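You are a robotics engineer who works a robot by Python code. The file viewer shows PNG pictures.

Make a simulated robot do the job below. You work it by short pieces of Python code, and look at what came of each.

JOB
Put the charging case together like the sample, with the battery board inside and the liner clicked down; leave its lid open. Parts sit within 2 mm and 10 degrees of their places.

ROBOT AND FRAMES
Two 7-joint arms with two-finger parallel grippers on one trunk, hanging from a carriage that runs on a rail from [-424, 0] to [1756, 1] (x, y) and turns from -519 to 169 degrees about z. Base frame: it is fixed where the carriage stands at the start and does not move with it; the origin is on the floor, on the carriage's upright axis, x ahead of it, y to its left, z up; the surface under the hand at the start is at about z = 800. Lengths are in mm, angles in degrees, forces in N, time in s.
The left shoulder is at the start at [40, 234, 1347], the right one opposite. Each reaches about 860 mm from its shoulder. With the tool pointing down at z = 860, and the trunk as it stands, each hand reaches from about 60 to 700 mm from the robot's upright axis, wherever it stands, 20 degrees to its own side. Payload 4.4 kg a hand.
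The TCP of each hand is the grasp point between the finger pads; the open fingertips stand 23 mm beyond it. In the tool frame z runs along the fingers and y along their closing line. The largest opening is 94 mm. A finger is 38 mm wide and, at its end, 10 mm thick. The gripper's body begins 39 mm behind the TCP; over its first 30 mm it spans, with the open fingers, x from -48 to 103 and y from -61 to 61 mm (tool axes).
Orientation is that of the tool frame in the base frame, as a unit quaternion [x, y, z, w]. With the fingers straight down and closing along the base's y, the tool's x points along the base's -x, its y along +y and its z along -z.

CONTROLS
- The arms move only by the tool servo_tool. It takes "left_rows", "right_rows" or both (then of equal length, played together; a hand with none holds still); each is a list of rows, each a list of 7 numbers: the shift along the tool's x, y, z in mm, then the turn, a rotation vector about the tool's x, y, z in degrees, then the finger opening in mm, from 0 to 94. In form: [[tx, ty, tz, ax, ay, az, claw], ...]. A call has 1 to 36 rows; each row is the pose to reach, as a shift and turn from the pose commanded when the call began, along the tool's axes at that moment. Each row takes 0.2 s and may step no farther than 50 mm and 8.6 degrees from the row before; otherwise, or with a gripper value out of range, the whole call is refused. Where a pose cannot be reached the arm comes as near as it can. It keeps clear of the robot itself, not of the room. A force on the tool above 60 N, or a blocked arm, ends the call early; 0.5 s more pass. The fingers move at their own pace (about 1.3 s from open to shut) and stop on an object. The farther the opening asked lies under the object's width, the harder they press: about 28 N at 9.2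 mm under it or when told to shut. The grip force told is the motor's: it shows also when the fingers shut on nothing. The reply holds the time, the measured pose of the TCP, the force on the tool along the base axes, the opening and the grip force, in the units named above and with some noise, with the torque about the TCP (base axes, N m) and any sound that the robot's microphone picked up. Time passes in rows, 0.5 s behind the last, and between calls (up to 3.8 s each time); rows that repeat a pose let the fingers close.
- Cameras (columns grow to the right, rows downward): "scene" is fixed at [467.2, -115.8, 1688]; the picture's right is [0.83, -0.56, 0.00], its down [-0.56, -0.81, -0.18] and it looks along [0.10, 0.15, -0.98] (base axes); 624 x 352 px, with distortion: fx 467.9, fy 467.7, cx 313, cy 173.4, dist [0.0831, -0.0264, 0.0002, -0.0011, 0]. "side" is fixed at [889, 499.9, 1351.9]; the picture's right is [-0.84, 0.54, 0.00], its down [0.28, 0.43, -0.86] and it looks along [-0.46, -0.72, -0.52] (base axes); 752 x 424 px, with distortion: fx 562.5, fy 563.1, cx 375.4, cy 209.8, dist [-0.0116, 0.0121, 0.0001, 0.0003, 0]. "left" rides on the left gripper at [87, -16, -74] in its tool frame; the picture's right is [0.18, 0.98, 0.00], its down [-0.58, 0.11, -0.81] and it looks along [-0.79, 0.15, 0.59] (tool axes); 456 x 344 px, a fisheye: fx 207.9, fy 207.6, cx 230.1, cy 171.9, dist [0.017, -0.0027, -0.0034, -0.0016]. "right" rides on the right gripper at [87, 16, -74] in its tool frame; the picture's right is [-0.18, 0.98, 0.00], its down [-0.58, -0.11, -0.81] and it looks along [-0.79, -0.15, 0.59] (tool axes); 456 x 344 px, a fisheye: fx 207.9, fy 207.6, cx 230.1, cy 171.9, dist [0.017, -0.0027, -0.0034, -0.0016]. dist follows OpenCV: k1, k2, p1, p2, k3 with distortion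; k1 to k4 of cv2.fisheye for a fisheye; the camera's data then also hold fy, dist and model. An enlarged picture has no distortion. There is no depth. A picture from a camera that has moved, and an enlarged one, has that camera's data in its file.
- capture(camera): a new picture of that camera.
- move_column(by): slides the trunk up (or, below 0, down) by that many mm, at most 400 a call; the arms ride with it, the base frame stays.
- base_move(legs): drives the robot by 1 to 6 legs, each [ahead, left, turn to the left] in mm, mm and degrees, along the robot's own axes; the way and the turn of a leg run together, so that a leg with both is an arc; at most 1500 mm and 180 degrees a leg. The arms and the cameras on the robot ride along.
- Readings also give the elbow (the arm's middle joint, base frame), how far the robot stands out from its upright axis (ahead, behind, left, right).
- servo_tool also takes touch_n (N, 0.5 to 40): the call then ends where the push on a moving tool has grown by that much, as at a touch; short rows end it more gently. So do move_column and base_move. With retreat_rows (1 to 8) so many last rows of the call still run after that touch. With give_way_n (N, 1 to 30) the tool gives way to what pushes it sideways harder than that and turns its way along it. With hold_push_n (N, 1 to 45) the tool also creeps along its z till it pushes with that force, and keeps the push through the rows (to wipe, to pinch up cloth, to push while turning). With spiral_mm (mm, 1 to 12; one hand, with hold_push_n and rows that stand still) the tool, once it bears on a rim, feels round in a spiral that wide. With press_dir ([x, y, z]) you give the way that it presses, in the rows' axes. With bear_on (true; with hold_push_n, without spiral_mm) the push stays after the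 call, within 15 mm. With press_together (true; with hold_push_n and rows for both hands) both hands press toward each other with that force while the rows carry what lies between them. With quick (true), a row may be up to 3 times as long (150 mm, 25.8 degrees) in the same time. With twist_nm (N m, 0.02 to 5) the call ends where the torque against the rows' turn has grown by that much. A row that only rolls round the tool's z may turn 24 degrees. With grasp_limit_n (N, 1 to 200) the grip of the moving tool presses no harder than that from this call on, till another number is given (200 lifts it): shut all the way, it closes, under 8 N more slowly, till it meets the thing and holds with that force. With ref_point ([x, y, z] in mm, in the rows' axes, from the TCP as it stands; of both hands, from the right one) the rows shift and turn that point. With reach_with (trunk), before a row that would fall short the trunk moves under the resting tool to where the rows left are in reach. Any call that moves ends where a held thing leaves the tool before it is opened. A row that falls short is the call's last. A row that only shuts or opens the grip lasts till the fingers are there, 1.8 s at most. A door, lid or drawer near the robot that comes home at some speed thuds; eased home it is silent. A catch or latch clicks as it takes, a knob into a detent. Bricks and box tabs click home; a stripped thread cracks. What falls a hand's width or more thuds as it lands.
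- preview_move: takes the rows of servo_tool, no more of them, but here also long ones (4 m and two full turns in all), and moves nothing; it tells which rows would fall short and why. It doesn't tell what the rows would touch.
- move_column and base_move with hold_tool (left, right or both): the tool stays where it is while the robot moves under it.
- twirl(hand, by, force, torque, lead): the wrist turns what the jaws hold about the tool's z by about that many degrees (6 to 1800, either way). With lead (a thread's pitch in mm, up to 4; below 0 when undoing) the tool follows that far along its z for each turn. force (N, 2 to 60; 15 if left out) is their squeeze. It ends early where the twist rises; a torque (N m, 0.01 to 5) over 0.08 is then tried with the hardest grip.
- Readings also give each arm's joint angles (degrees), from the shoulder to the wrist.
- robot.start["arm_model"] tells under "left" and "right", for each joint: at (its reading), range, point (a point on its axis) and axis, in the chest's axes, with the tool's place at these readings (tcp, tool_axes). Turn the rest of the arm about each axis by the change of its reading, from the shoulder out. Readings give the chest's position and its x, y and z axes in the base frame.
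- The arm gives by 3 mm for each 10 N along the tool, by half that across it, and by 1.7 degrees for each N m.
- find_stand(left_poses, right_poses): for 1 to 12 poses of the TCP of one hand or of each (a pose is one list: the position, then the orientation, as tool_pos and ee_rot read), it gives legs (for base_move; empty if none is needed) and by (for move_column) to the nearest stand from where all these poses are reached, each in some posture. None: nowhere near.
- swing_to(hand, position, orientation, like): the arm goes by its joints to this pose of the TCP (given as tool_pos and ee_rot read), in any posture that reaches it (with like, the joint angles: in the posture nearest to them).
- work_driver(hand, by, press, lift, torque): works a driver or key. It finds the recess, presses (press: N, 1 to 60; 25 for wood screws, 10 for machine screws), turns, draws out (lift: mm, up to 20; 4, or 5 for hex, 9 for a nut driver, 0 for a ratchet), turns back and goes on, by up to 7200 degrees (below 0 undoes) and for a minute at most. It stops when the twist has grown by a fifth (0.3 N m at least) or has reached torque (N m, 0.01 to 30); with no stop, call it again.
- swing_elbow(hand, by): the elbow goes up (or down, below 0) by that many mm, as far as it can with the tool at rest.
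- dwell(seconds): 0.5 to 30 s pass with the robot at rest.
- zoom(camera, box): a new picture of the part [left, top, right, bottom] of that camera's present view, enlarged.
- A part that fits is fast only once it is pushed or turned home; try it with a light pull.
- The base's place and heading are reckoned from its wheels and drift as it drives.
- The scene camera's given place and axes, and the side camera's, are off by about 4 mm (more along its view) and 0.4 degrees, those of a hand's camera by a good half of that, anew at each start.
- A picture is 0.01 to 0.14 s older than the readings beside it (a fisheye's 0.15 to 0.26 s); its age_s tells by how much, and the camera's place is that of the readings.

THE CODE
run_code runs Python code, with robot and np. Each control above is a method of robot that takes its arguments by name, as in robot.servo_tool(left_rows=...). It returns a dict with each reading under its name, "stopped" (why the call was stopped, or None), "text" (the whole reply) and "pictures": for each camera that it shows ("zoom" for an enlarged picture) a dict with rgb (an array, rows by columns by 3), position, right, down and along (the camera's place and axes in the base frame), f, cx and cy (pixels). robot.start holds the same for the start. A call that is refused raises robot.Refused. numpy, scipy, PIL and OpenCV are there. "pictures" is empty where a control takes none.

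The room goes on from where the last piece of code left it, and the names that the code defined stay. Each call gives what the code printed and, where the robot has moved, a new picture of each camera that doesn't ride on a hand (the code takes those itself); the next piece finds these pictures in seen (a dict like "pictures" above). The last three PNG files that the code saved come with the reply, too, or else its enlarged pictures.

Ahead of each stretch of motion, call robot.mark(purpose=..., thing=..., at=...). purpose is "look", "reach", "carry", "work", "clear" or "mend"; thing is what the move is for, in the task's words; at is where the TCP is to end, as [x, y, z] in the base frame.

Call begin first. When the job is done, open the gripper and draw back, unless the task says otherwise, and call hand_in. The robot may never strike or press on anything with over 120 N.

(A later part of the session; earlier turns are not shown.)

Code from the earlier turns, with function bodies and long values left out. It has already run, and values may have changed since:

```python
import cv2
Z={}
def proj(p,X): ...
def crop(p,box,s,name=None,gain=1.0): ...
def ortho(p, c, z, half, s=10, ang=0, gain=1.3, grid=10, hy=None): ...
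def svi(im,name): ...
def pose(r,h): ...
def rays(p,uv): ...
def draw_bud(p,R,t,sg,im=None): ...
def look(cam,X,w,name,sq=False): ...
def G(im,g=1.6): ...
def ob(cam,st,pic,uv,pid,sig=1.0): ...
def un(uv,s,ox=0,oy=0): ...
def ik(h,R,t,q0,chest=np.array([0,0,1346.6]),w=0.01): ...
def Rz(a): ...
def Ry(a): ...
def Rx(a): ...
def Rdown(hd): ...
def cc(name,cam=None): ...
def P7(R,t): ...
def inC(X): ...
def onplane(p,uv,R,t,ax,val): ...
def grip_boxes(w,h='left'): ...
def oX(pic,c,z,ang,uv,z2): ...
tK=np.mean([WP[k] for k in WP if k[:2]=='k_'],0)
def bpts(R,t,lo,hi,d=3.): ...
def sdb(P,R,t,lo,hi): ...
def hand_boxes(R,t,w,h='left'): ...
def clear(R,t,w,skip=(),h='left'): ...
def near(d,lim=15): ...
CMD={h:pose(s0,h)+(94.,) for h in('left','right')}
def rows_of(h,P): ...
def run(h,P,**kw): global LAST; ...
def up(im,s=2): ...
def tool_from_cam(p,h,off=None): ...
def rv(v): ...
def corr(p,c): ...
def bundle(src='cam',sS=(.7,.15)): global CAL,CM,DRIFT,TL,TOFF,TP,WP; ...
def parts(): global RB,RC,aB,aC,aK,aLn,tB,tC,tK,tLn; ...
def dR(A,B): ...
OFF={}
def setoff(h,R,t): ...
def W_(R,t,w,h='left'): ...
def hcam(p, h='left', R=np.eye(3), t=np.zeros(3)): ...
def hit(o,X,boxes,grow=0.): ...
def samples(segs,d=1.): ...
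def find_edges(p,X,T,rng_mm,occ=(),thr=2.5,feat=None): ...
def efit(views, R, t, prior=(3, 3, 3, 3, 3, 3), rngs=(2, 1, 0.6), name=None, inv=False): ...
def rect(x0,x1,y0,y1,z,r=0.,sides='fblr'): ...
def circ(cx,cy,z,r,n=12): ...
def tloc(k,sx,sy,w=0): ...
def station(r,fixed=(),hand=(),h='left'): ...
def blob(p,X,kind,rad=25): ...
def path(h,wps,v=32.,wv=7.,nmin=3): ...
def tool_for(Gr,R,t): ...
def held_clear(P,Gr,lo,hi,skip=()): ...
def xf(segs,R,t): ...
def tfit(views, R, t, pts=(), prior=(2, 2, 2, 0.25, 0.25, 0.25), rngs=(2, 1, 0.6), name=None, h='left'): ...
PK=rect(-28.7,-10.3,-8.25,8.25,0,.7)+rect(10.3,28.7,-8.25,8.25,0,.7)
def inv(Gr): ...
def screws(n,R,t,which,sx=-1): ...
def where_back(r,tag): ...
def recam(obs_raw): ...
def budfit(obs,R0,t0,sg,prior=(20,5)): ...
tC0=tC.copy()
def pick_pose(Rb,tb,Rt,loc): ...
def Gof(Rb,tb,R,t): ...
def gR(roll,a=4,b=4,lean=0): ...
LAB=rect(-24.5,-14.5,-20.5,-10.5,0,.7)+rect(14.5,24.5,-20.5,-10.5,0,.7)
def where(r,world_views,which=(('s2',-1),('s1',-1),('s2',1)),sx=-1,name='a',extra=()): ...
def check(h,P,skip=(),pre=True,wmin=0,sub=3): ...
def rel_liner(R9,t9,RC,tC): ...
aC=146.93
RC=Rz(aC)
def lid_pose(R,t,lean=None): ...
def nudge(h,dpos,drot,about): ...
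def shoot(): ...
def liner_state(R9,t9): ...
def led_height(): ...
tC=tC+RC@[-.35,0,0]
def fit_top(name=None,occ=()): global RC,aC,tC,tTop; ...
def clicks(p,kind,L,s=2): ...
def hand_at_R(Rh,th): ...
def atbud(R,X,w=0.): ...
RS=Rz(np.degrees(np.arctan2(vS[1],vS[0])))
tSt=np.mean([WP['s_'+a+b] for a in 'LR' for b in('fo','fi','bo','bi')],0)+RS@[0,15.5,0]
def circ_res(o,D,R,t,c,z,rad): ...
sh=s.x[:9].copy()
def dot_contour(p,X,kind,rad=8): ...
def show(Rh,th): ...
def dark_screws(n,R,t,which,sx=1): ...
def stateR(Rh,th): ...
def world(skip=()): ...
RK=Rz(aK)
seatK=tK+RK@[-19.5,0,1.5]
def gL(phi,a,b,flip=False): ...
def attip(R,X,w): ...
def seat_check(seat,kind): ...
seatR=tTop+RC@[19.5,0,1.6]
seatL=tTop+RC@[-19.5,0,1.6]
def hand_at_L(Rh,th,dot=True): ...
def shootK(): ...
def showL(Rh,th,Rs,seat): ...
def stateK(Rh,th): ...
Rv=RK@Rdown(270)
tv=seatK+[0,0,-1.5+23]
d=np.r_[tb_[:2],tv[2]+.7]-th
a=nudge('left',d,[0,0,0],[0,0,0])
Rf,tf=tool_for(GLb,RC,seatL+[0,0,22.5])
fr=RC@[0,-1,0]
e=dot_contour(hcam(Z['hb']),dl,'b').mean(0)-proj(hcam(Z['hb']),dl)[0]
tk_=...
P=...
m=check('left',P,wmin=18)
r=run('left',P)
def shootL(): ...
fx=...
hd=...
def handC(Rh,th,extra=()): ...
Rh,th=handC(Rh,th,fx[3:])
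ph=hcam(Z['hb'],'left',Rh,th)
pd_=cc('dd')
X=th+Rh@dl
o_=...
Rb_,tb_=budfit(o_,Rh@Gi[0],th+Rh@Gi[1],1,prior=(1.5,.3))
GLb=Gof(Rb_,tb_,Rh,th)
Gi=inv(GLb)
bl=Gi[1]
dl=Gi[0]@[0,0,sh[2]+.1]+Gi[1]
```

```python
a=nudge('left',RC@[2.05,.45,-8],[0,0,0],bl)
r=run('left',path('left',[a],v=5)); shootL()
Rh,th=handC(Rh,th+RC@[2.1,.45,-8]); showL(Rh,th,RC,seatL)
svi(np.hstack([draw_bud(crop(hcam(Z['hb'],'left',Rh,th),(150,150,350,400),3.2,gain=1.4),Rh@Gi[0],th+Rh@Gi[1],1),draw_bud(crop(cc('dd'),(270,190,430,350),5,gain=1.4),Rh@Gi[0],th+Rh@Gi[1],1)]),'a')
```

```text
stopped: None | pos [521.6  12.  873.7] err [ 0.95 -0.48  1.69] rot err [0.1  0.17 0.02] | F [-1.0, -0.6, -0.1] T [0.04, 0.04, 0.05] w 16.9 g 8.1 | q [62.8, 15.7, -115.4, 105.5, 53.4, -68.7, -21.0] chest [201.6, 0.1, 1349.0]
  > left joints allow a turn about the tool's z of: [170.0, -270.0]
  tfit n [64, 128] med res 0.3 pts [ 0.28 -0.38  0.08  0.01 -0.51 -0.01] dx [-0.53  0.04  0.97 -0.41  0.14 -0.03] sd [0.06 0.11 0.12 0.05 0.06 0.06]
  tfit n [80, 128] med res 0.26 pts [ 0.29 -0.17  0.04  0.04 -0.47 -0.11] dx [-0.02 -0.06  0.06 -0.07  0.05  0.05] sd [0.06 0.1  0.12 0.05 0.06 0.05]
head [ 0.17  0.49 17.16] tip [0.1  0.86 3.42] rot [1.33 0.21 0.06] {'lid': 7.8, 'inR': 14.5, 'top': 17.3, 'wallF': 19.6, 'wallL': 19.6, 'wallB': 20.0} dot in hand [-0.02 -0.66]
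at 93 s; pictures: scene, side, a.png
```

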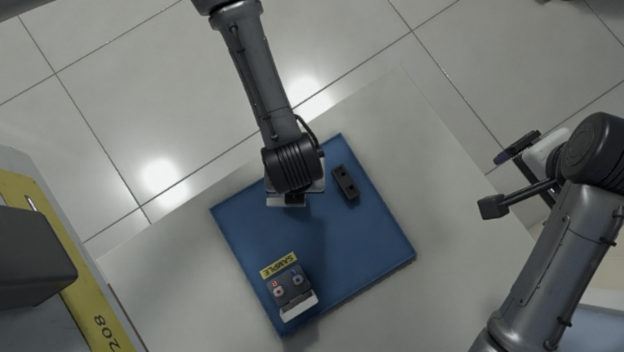

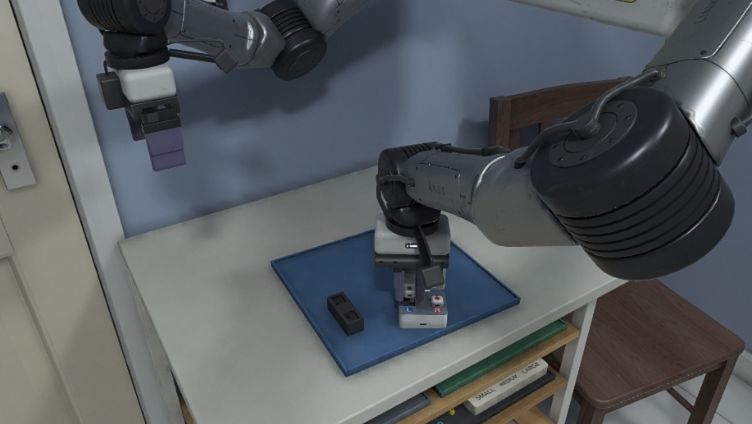

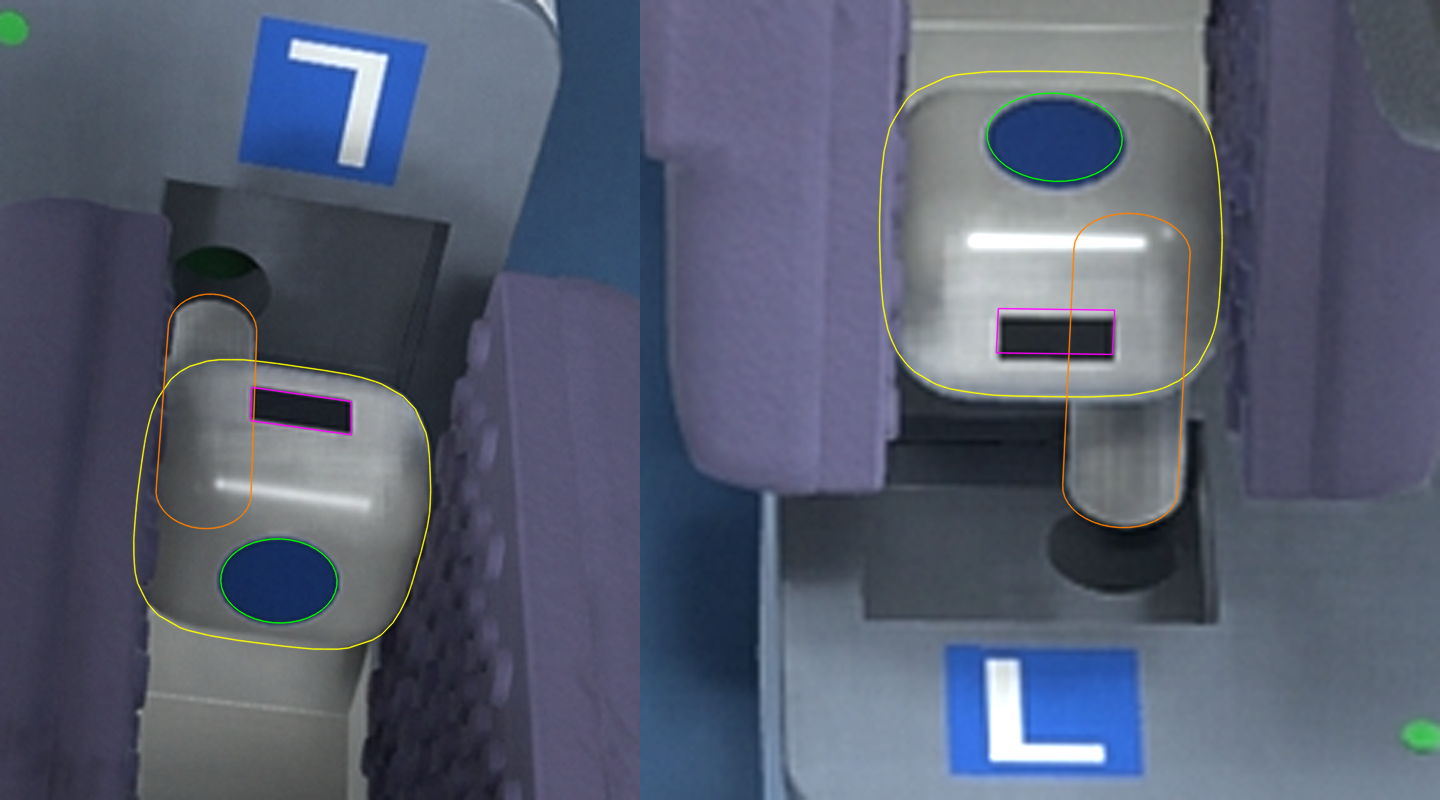

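```python
q=crop(cc('ss'),(180,190,550,250),4,gain=2.2); im=q['rgb'].copy()
for k,sy in [('s2',1),('s1',1),('s2',-1)]:
    u=proj(q,Rh@tloc(k,-1,sy)+th)[0]; print(u); cv2.circle(im,tuple(np.round(u).astype(int)),2,(255,255,0),1)
svi(np.vstack([q['rgb'],im]),'a')
g=Z['ss']['rgb'].astype(float).mean(2); ex=[]
for k,sy in [('s2',1),('s1',1),('s2',-1)]:
    X=tloc(k,-1,sy); u,v=np.round(proj(cc('ss'),Rh@X+th)[0]).astype(int); print(u,v,proj(cc('ss'),Rh@X+th)[0]); print(np.round(g[v-4:v+4,u-8:u+9]).astype(int))
```

```text
[1276.19  127.91]
[1019.27  128.62]
[138.07 131.06]
499 222 [498.67 221.6 ]
[[44 43 42 44 44 44 44 44 44 44 46 40 36 35 33 32 31]
 [21 20 21 21 20 21 20 20 21 21 21 20 18 17 18 19 19]
 [22 21 21 22 23 22 23 23 23 22 23 23 22 23 24 24 25]
 [23 23 22 23 24 24 24 23 24 23 23 22 23 24 23 23 23]
 [23 20 22 22 23 23 22 22 24 23 23 22 23 22 23 23 23]
 [20 20 22 20 17 18 20 20 21 24 27 27 28 26 23 23 23]
 [34 40 36 29 25 23 27 26 29 30 33 35 34 28 24 22 23]
 [37 42 40 38 34 28 24 25 26 26 31 37 37 32 28 26 26]]
434 222 [434.44 221.78]
[[46 47 46 46 48 46 47 45 46 47 46 46 46 47 48 46 47]
 [20 20 22 22 21 21 22 20 21 22 21 22 22 20 21 22 22]
 [16 18 17 16 17 18 18 18 18 19 19 18 18 18 18 18 20]
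 [17 18 18 17 17 18 17 17 18 19 19 18 19 18 20 18 18]
 [18 19 19 19 18 20 20 18 18 18 17 20 19 18 20 19 19]
 [18 17 14 14 15 14 13 14 14 16 17 19 19 17 16 17 17]
 [17 18 20 22 23 20 17 16 18 21 23 24 25 22 19 17 16]
 [22 23 28 35 37 30 25 23 22 21 23 32 32 33 30 21 20]]
214 222 [214.14 222.39]
[[86 86 85 86 86 86 87 86 86 86 87 88 86 87 87 86 87]
 [61 61 60 59 60 60 59 59 59 59 59 59 60 57 58 58 58]
 [26 25 25 26 24 25 25 24 24 25 24 22 23 22 23 24 24]
 [18 19 19 19 20 19 20 18 18 18 19 19 20 19 18 17 19]
 [20 21 21 21 20 22 20 21 20 20 20 20 20 20 21 20 22]
 [20 20 20 20 19 19 19 19 20 19 20 19 18 17 20 20 20]
 [20 23 24 24 22 23 25 25 23 20 20 20 19 18 20 23 22]
 [21 31 36 35 35 35 36 33 33 31 33 33 30 25 19 18 24]]
at 93 s; pictures: a.png
```

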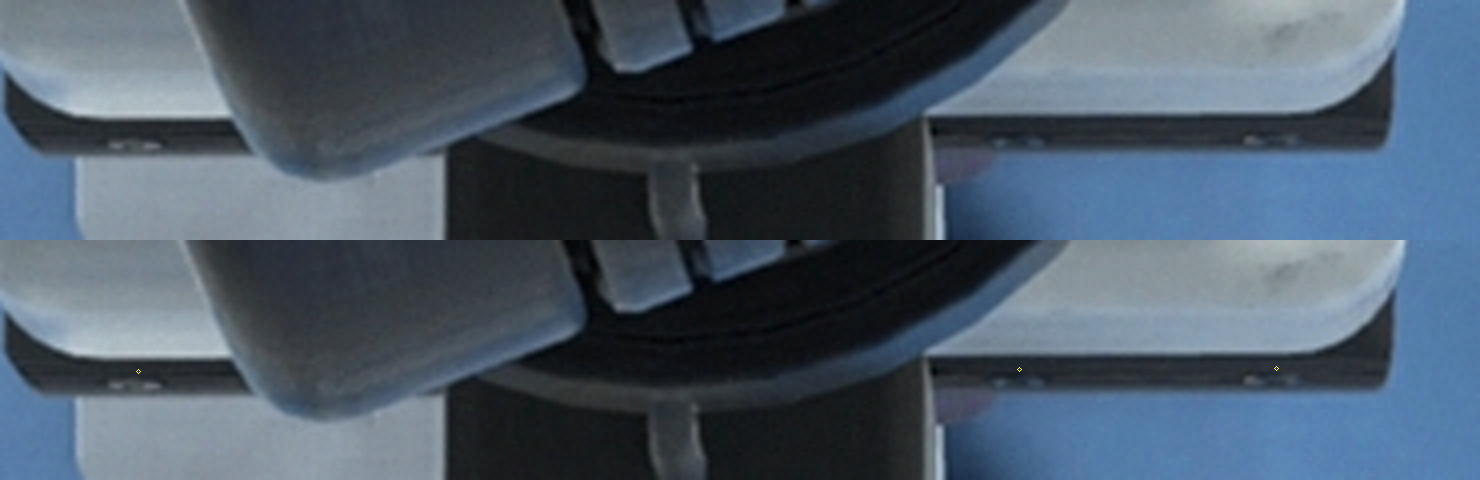

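```python
ex=[('ss',un(uv,4,-180,-190),tloc(k,-1,sy)) for k,sy,uv in [('s2',1,(1271,140.5)),('s1',1,(1017,141.5)),('s2',-1,(134,145))]]
Rh,th=handC(Rh,th,ex); showL(Rh,th,RC,seatL)
Ro=Rh@Gi[0]; to=th+Rh@Gi[1]; tip=RC.T@(to+Ro@[4.5,3.4,-20.4]-seatL)-[4.5,3.5,-6.6]; c=-.85*np.array([tip[0]+.1,tip[1]-.2,0]); print(c)
t_before=np.array(r['left_tool_pos'])
P=[nudge('left',RC@(c+[0,0,-z]),RC@[-.4,0,0],bl+[0,0,20]) for z in (.6,1.6,2.6,3.6,4.8,6.3,8,10,12,13.5,14.8,15.8,16.6,17.3)]
r=run('left',P,touch_n=3); shootL()
Rh,th=handC(Rh,th+RC@c+[0,0,r['left_tool_pos'][2]-t_before[2]]); showL(Rh,th,RC,seatL)
svi(up(G(Z['hb']['rgb'],1.4)),'a'); svi(up(G(Z['dd']['rgb'],1.3)),'b')
```

```text
tfit n [78, 128] med res 0.47 pts [ 0.9  -0.77  0.82 -0.37 -0.29  0.16  0.88 -0.26  0.19 -0.26  0.85 -0.28] dx [-0.27 -0.45 -0.61  0.12 -0.29  0.04] sd [0.03 0.05 0.07 0.04 0.03 0.04]
  tfit n [79, 128] med res 0.47 pts [ 0.98 -0.78  0.73 -0.26 -0.27  0.04  0.85 -0.21  0.16 -0.22  0.83 -0.28] dx [ 0.01  0.   -0.01  0.01 -0.01 -0.01] sd [0.03 0.05 0.07 0.04 0.03 0.04]
head [ 0.08  0.9  16.53] tip [-0.06  1.18  2.76] rot [1.05 0.39 0.08] {'lid': 7.4, 'inR': 14.2, 'top': 16.7, 'wallF': 19.0, 'wallL': 19.1, 'wallB': 19.2} dot in hand [-0.02 -0.66]
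[-0.03 -0.83 -0.  ]
stopped: None | pos [522.   12.3 856.2] err [ 1.03 -0.61  1.49] rot err [0.08 0.04 0.02] | F [-0.7, 0.2, 1.5] T [0.01, 0.04, -0.04] w 16.9 g 8.1 | q [61.4, 15.0, -116.0, 102.9, 52.3, -67.7, -21.7] chest [201.6, 0.1, 1349.1]
  > left joints allow a turn about the tool's z of: [170.0, -270.0]
  tfit n [42, 128] med res 0.32 pts [ 0.29 -0.11  0.14  0.14 -0.45 -0.19] dx [ 0.61  0.23  1.3   0.38  0.1  -0.07] sd [0.05 0.13 0.14 0.05 0.07 0.06]
  tfit n [55, 128] med res 0.25 pts [ 0.2  -0.05  0.21 -0.07 -0.53 -0.16] dx [0.01 0.02 0.05 0.01 0.02 0.  ] sd [0.05 0.13 0.15 0.05 0.07 0.05]
head [-0.2  -0.58  0.37] tip [ -0.23  -0.39 -13.38] rot [0.8  0.07 0.02] {'top': 0.7, 'wallL': 2.9, 'wallF': 3.1, 'wallB': 4.1, 'lid': 8.3, 'inR': 11.5} dot in hand [-0.02 -0.58]
at 96 s; pictures: scene, side, a.png, b.png
```

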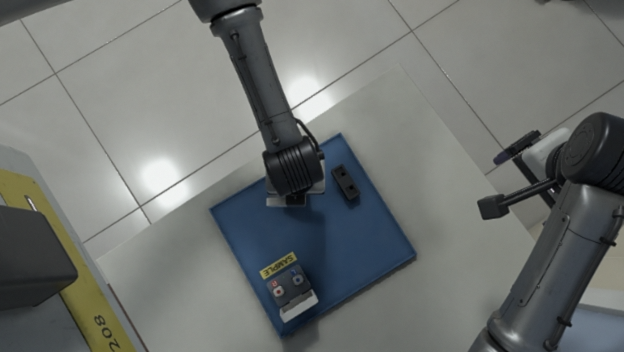

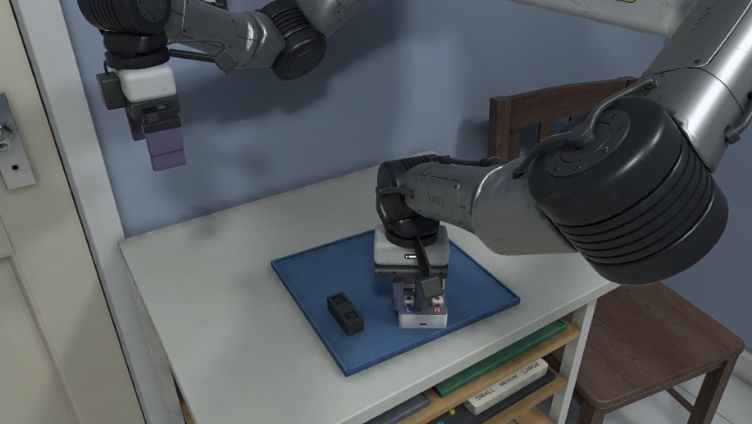

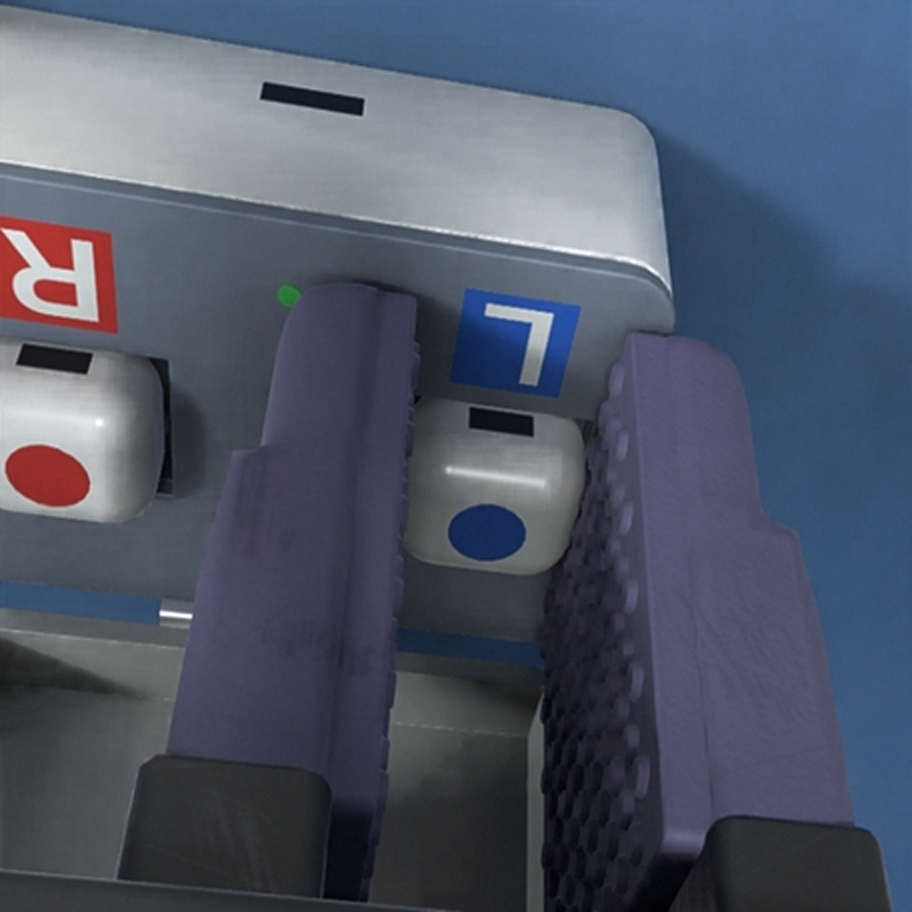

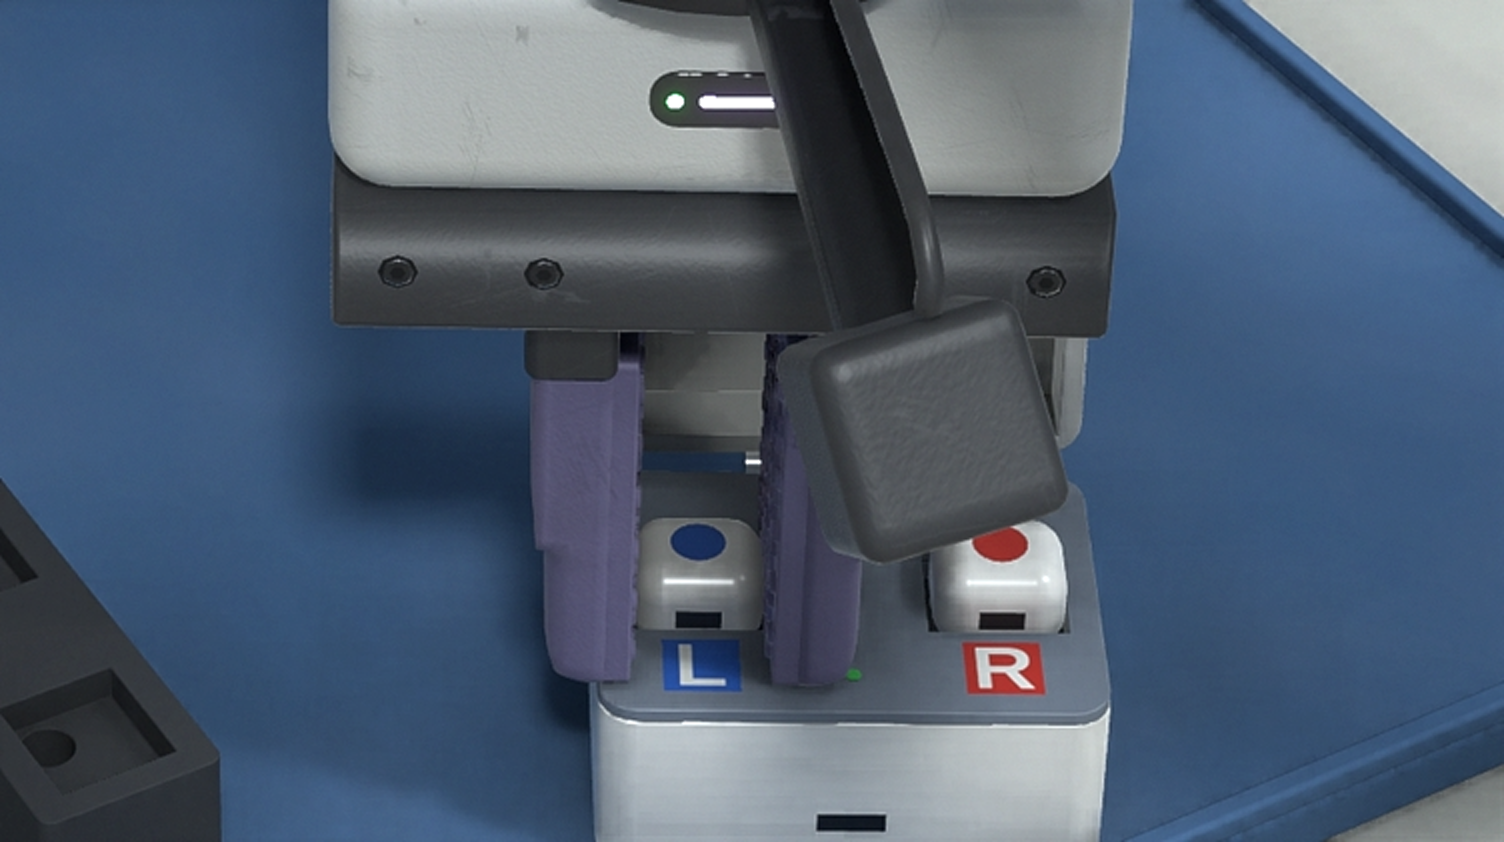

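```python
R,t,_=CMD['left']; end=np.array([590,110,990.])
robot.mark(purpose='clear',thing='charging case',at=[float(x) for x in end])
CMD['left']=(R,t,23.)
P=[(R,t,23.)]+path('left',[(R,t+fr*2+[0,0,16],23),(R,t+fr*22+[0,0,55],34),(R,end,70)],v=24)
m=check('left',P,skip=('top','wallL','wallF','wallB')); assert m['lid']>5 and m['inR']>4
r=run('left',P)
look('scene',tC,104,'sC'); look('side',tC+[0,0,18],136,'dC'); look('scene',tSt,104,'sS'); look('left',tC,90,'hC',True)
fit_top(occ=[(RC,s_,(-9.5,-8.5,-2),(9.5,8.5,7)) for s_ in(seatR,seatL)]+hand_boxes(*pose(r,'left'),70))
svi(np.hstack([ortho(cc('sC'),tTop+RC@[0,10,0],tTop[2],45,s=8,ang=aC,hy=45),ortho(cc('sS'),tSt+RS@[0,10,0],tSt[2],45,s=8,ang=np.degrees(np.arctan2(RS[1,0],RS[0,0])),hy=45)]),'a'); svi(up(G(Z['dC']['rgb'],1.3)),'b'); svi(up(G(Z['hC']['rgb'],1.3)),'c')
seat_check(seatR,'r'); seat_check(seatL,'b')
```

```text
12 rows; max step 24.6 clear {'inR': 7.7, 'lid': 8.1, 'mat': 24.9}
every row is in reach
stopped: None | pos [590.3 109.1 990.3] err [ 0.3 -0.9  0.3] rot err [-0.18  0.04  0.08] | F [-0.4, -0.6, 0.3] T [-0.01, 0.02, -0.02] w 67.9 g 0.0 | q [78.8, 32.8, -111.7, 117.5, 67.4, -70.4, -33.4] chest [200.8, -0.4, 1348.1]
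  > left joints allow a turn about the tool's z of: [150.0, -240.0]
  efit n [48, 54] med res 0.21 dx [ 0.4   0.04  0.18 -0.   -0.   -0.04] sd [0.05 0.06 0.07 0.02 0.02 0.13]
liner top [504.88  22.88 833.13] 146.31266372621246
r dot in liner [19.92 -0.14  7.98] [ 0.04 -0.03 -0.  ]
b dot in liner [-19.74  -0.39   7.89] [ 0.04 -0.03 -0.  ]
at 100 s; pictures: scene, side, a.png, b.png, c.png
```

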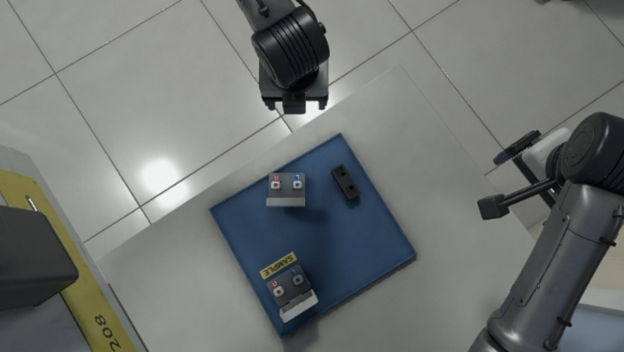

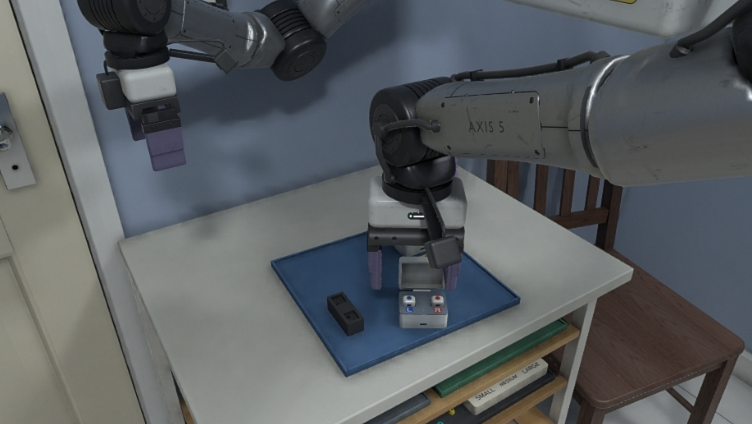

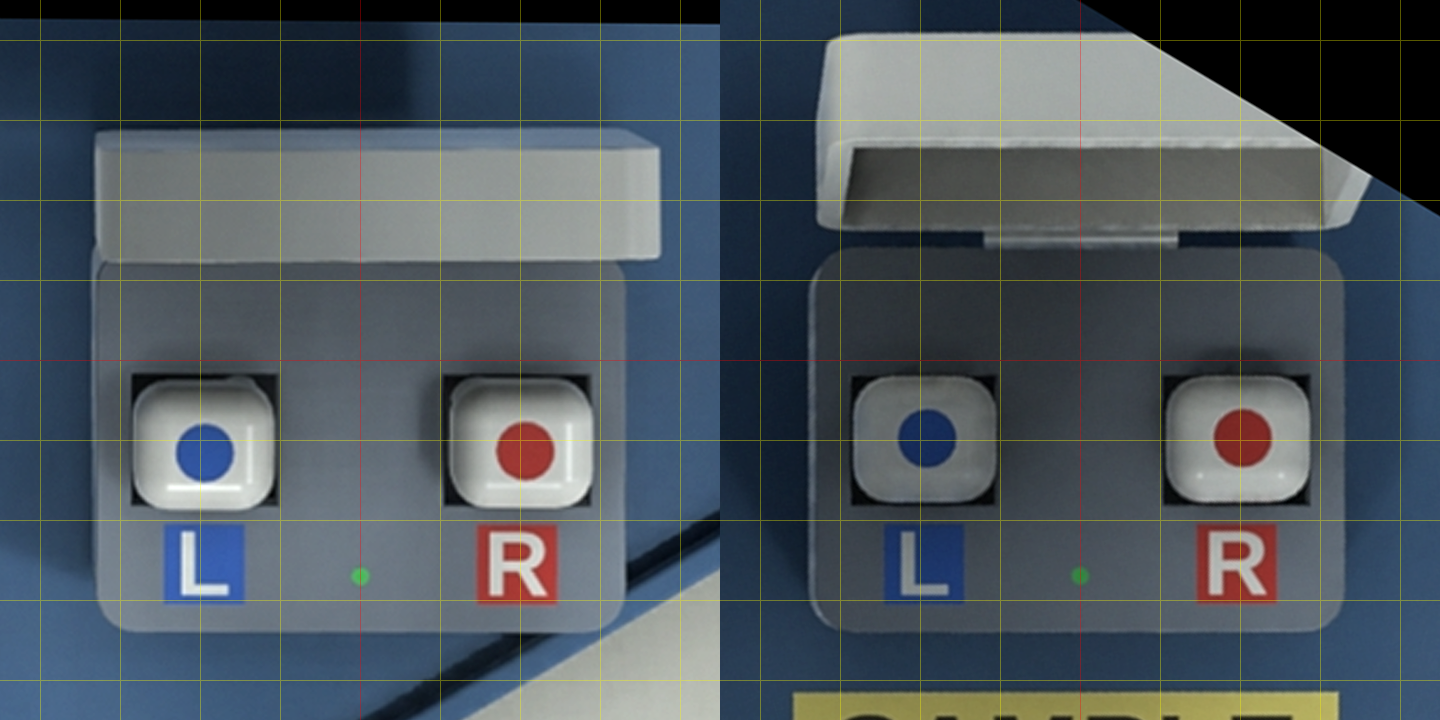

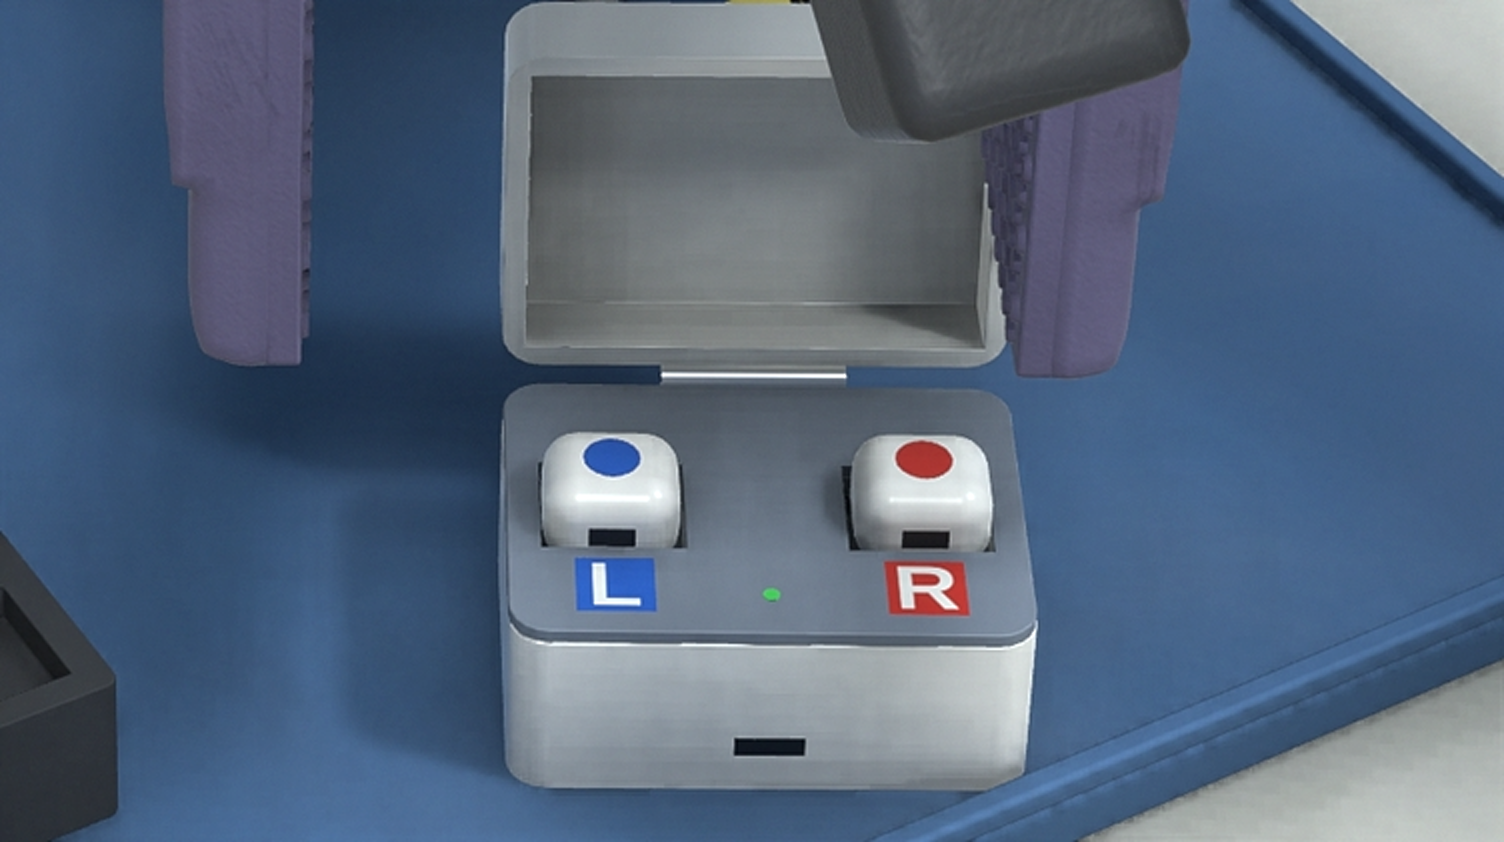

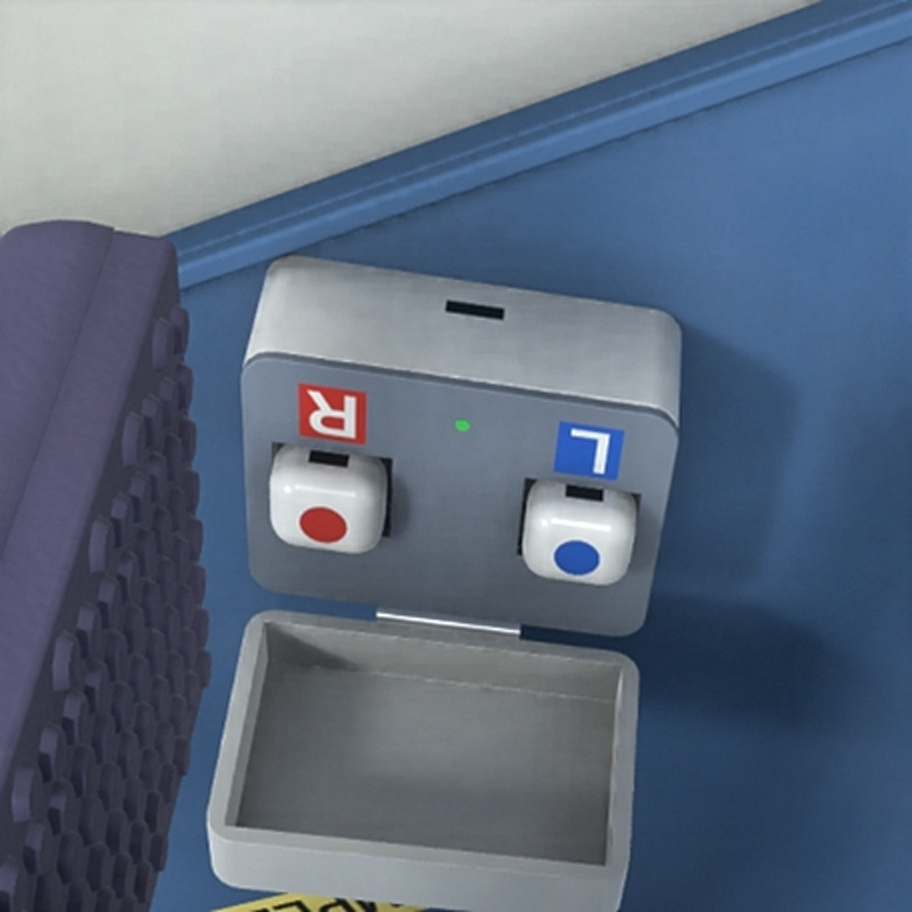

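```python
def ang(p,a,b,R,t,x):
    A=onplane(p,a,R,t,0,x);B=onplane(p,b,R,t,0,x); return A,B
def lid_angle(p,c,R,uv):
    X=c+R@[uv[0]/8-45,10+45-uv[1]/8,0]; o=p['position']; Y=R.T@(o+(X-o)*(o[2]-c[2]-49)/(o[2]-c[2])-c); return 90+np.degrees(np.arctan2(Y[1]-26.6,49))
print('ours',lid_angle(cc('sC'),tTop,RC,(360,261)),'sample',lid_angle(cc('sS'),tSt,RS,(360,137)))
print('case shift',tTop[:2]-tC0[:2])
look('scene',tK,104,'sK'); efit([(cc('sK'),PK,())],RK,tK,prior=(2,2,.01,.01,.01,2)); efit([(cc('sS'),LAB,())],RS,tSt,prior=(2,2,.01,.01,.01,2));
```

```text
ours 92.6564420447291 sample 99.55567847917241
case shift [12.21 -1.61]
  efit n [126] med res 0.01 dx [-0.11 -0.02  0.   -0.    0.    0.16] sd [0.04 0.03 0.01 0.01 0.01 0.09]
  efit n [64] med res 0.03 dx [-0.04  0.09  0.   -0.   -0.    0.07] sd [0.05 0.04 0.01 0.01 0.01 0.12]
at 100 s; pictures: 378_zoom.png
```

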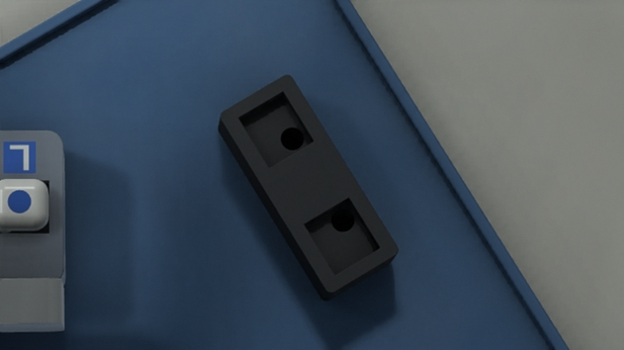

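Request:
hand_in()

```text
Handed in.
```

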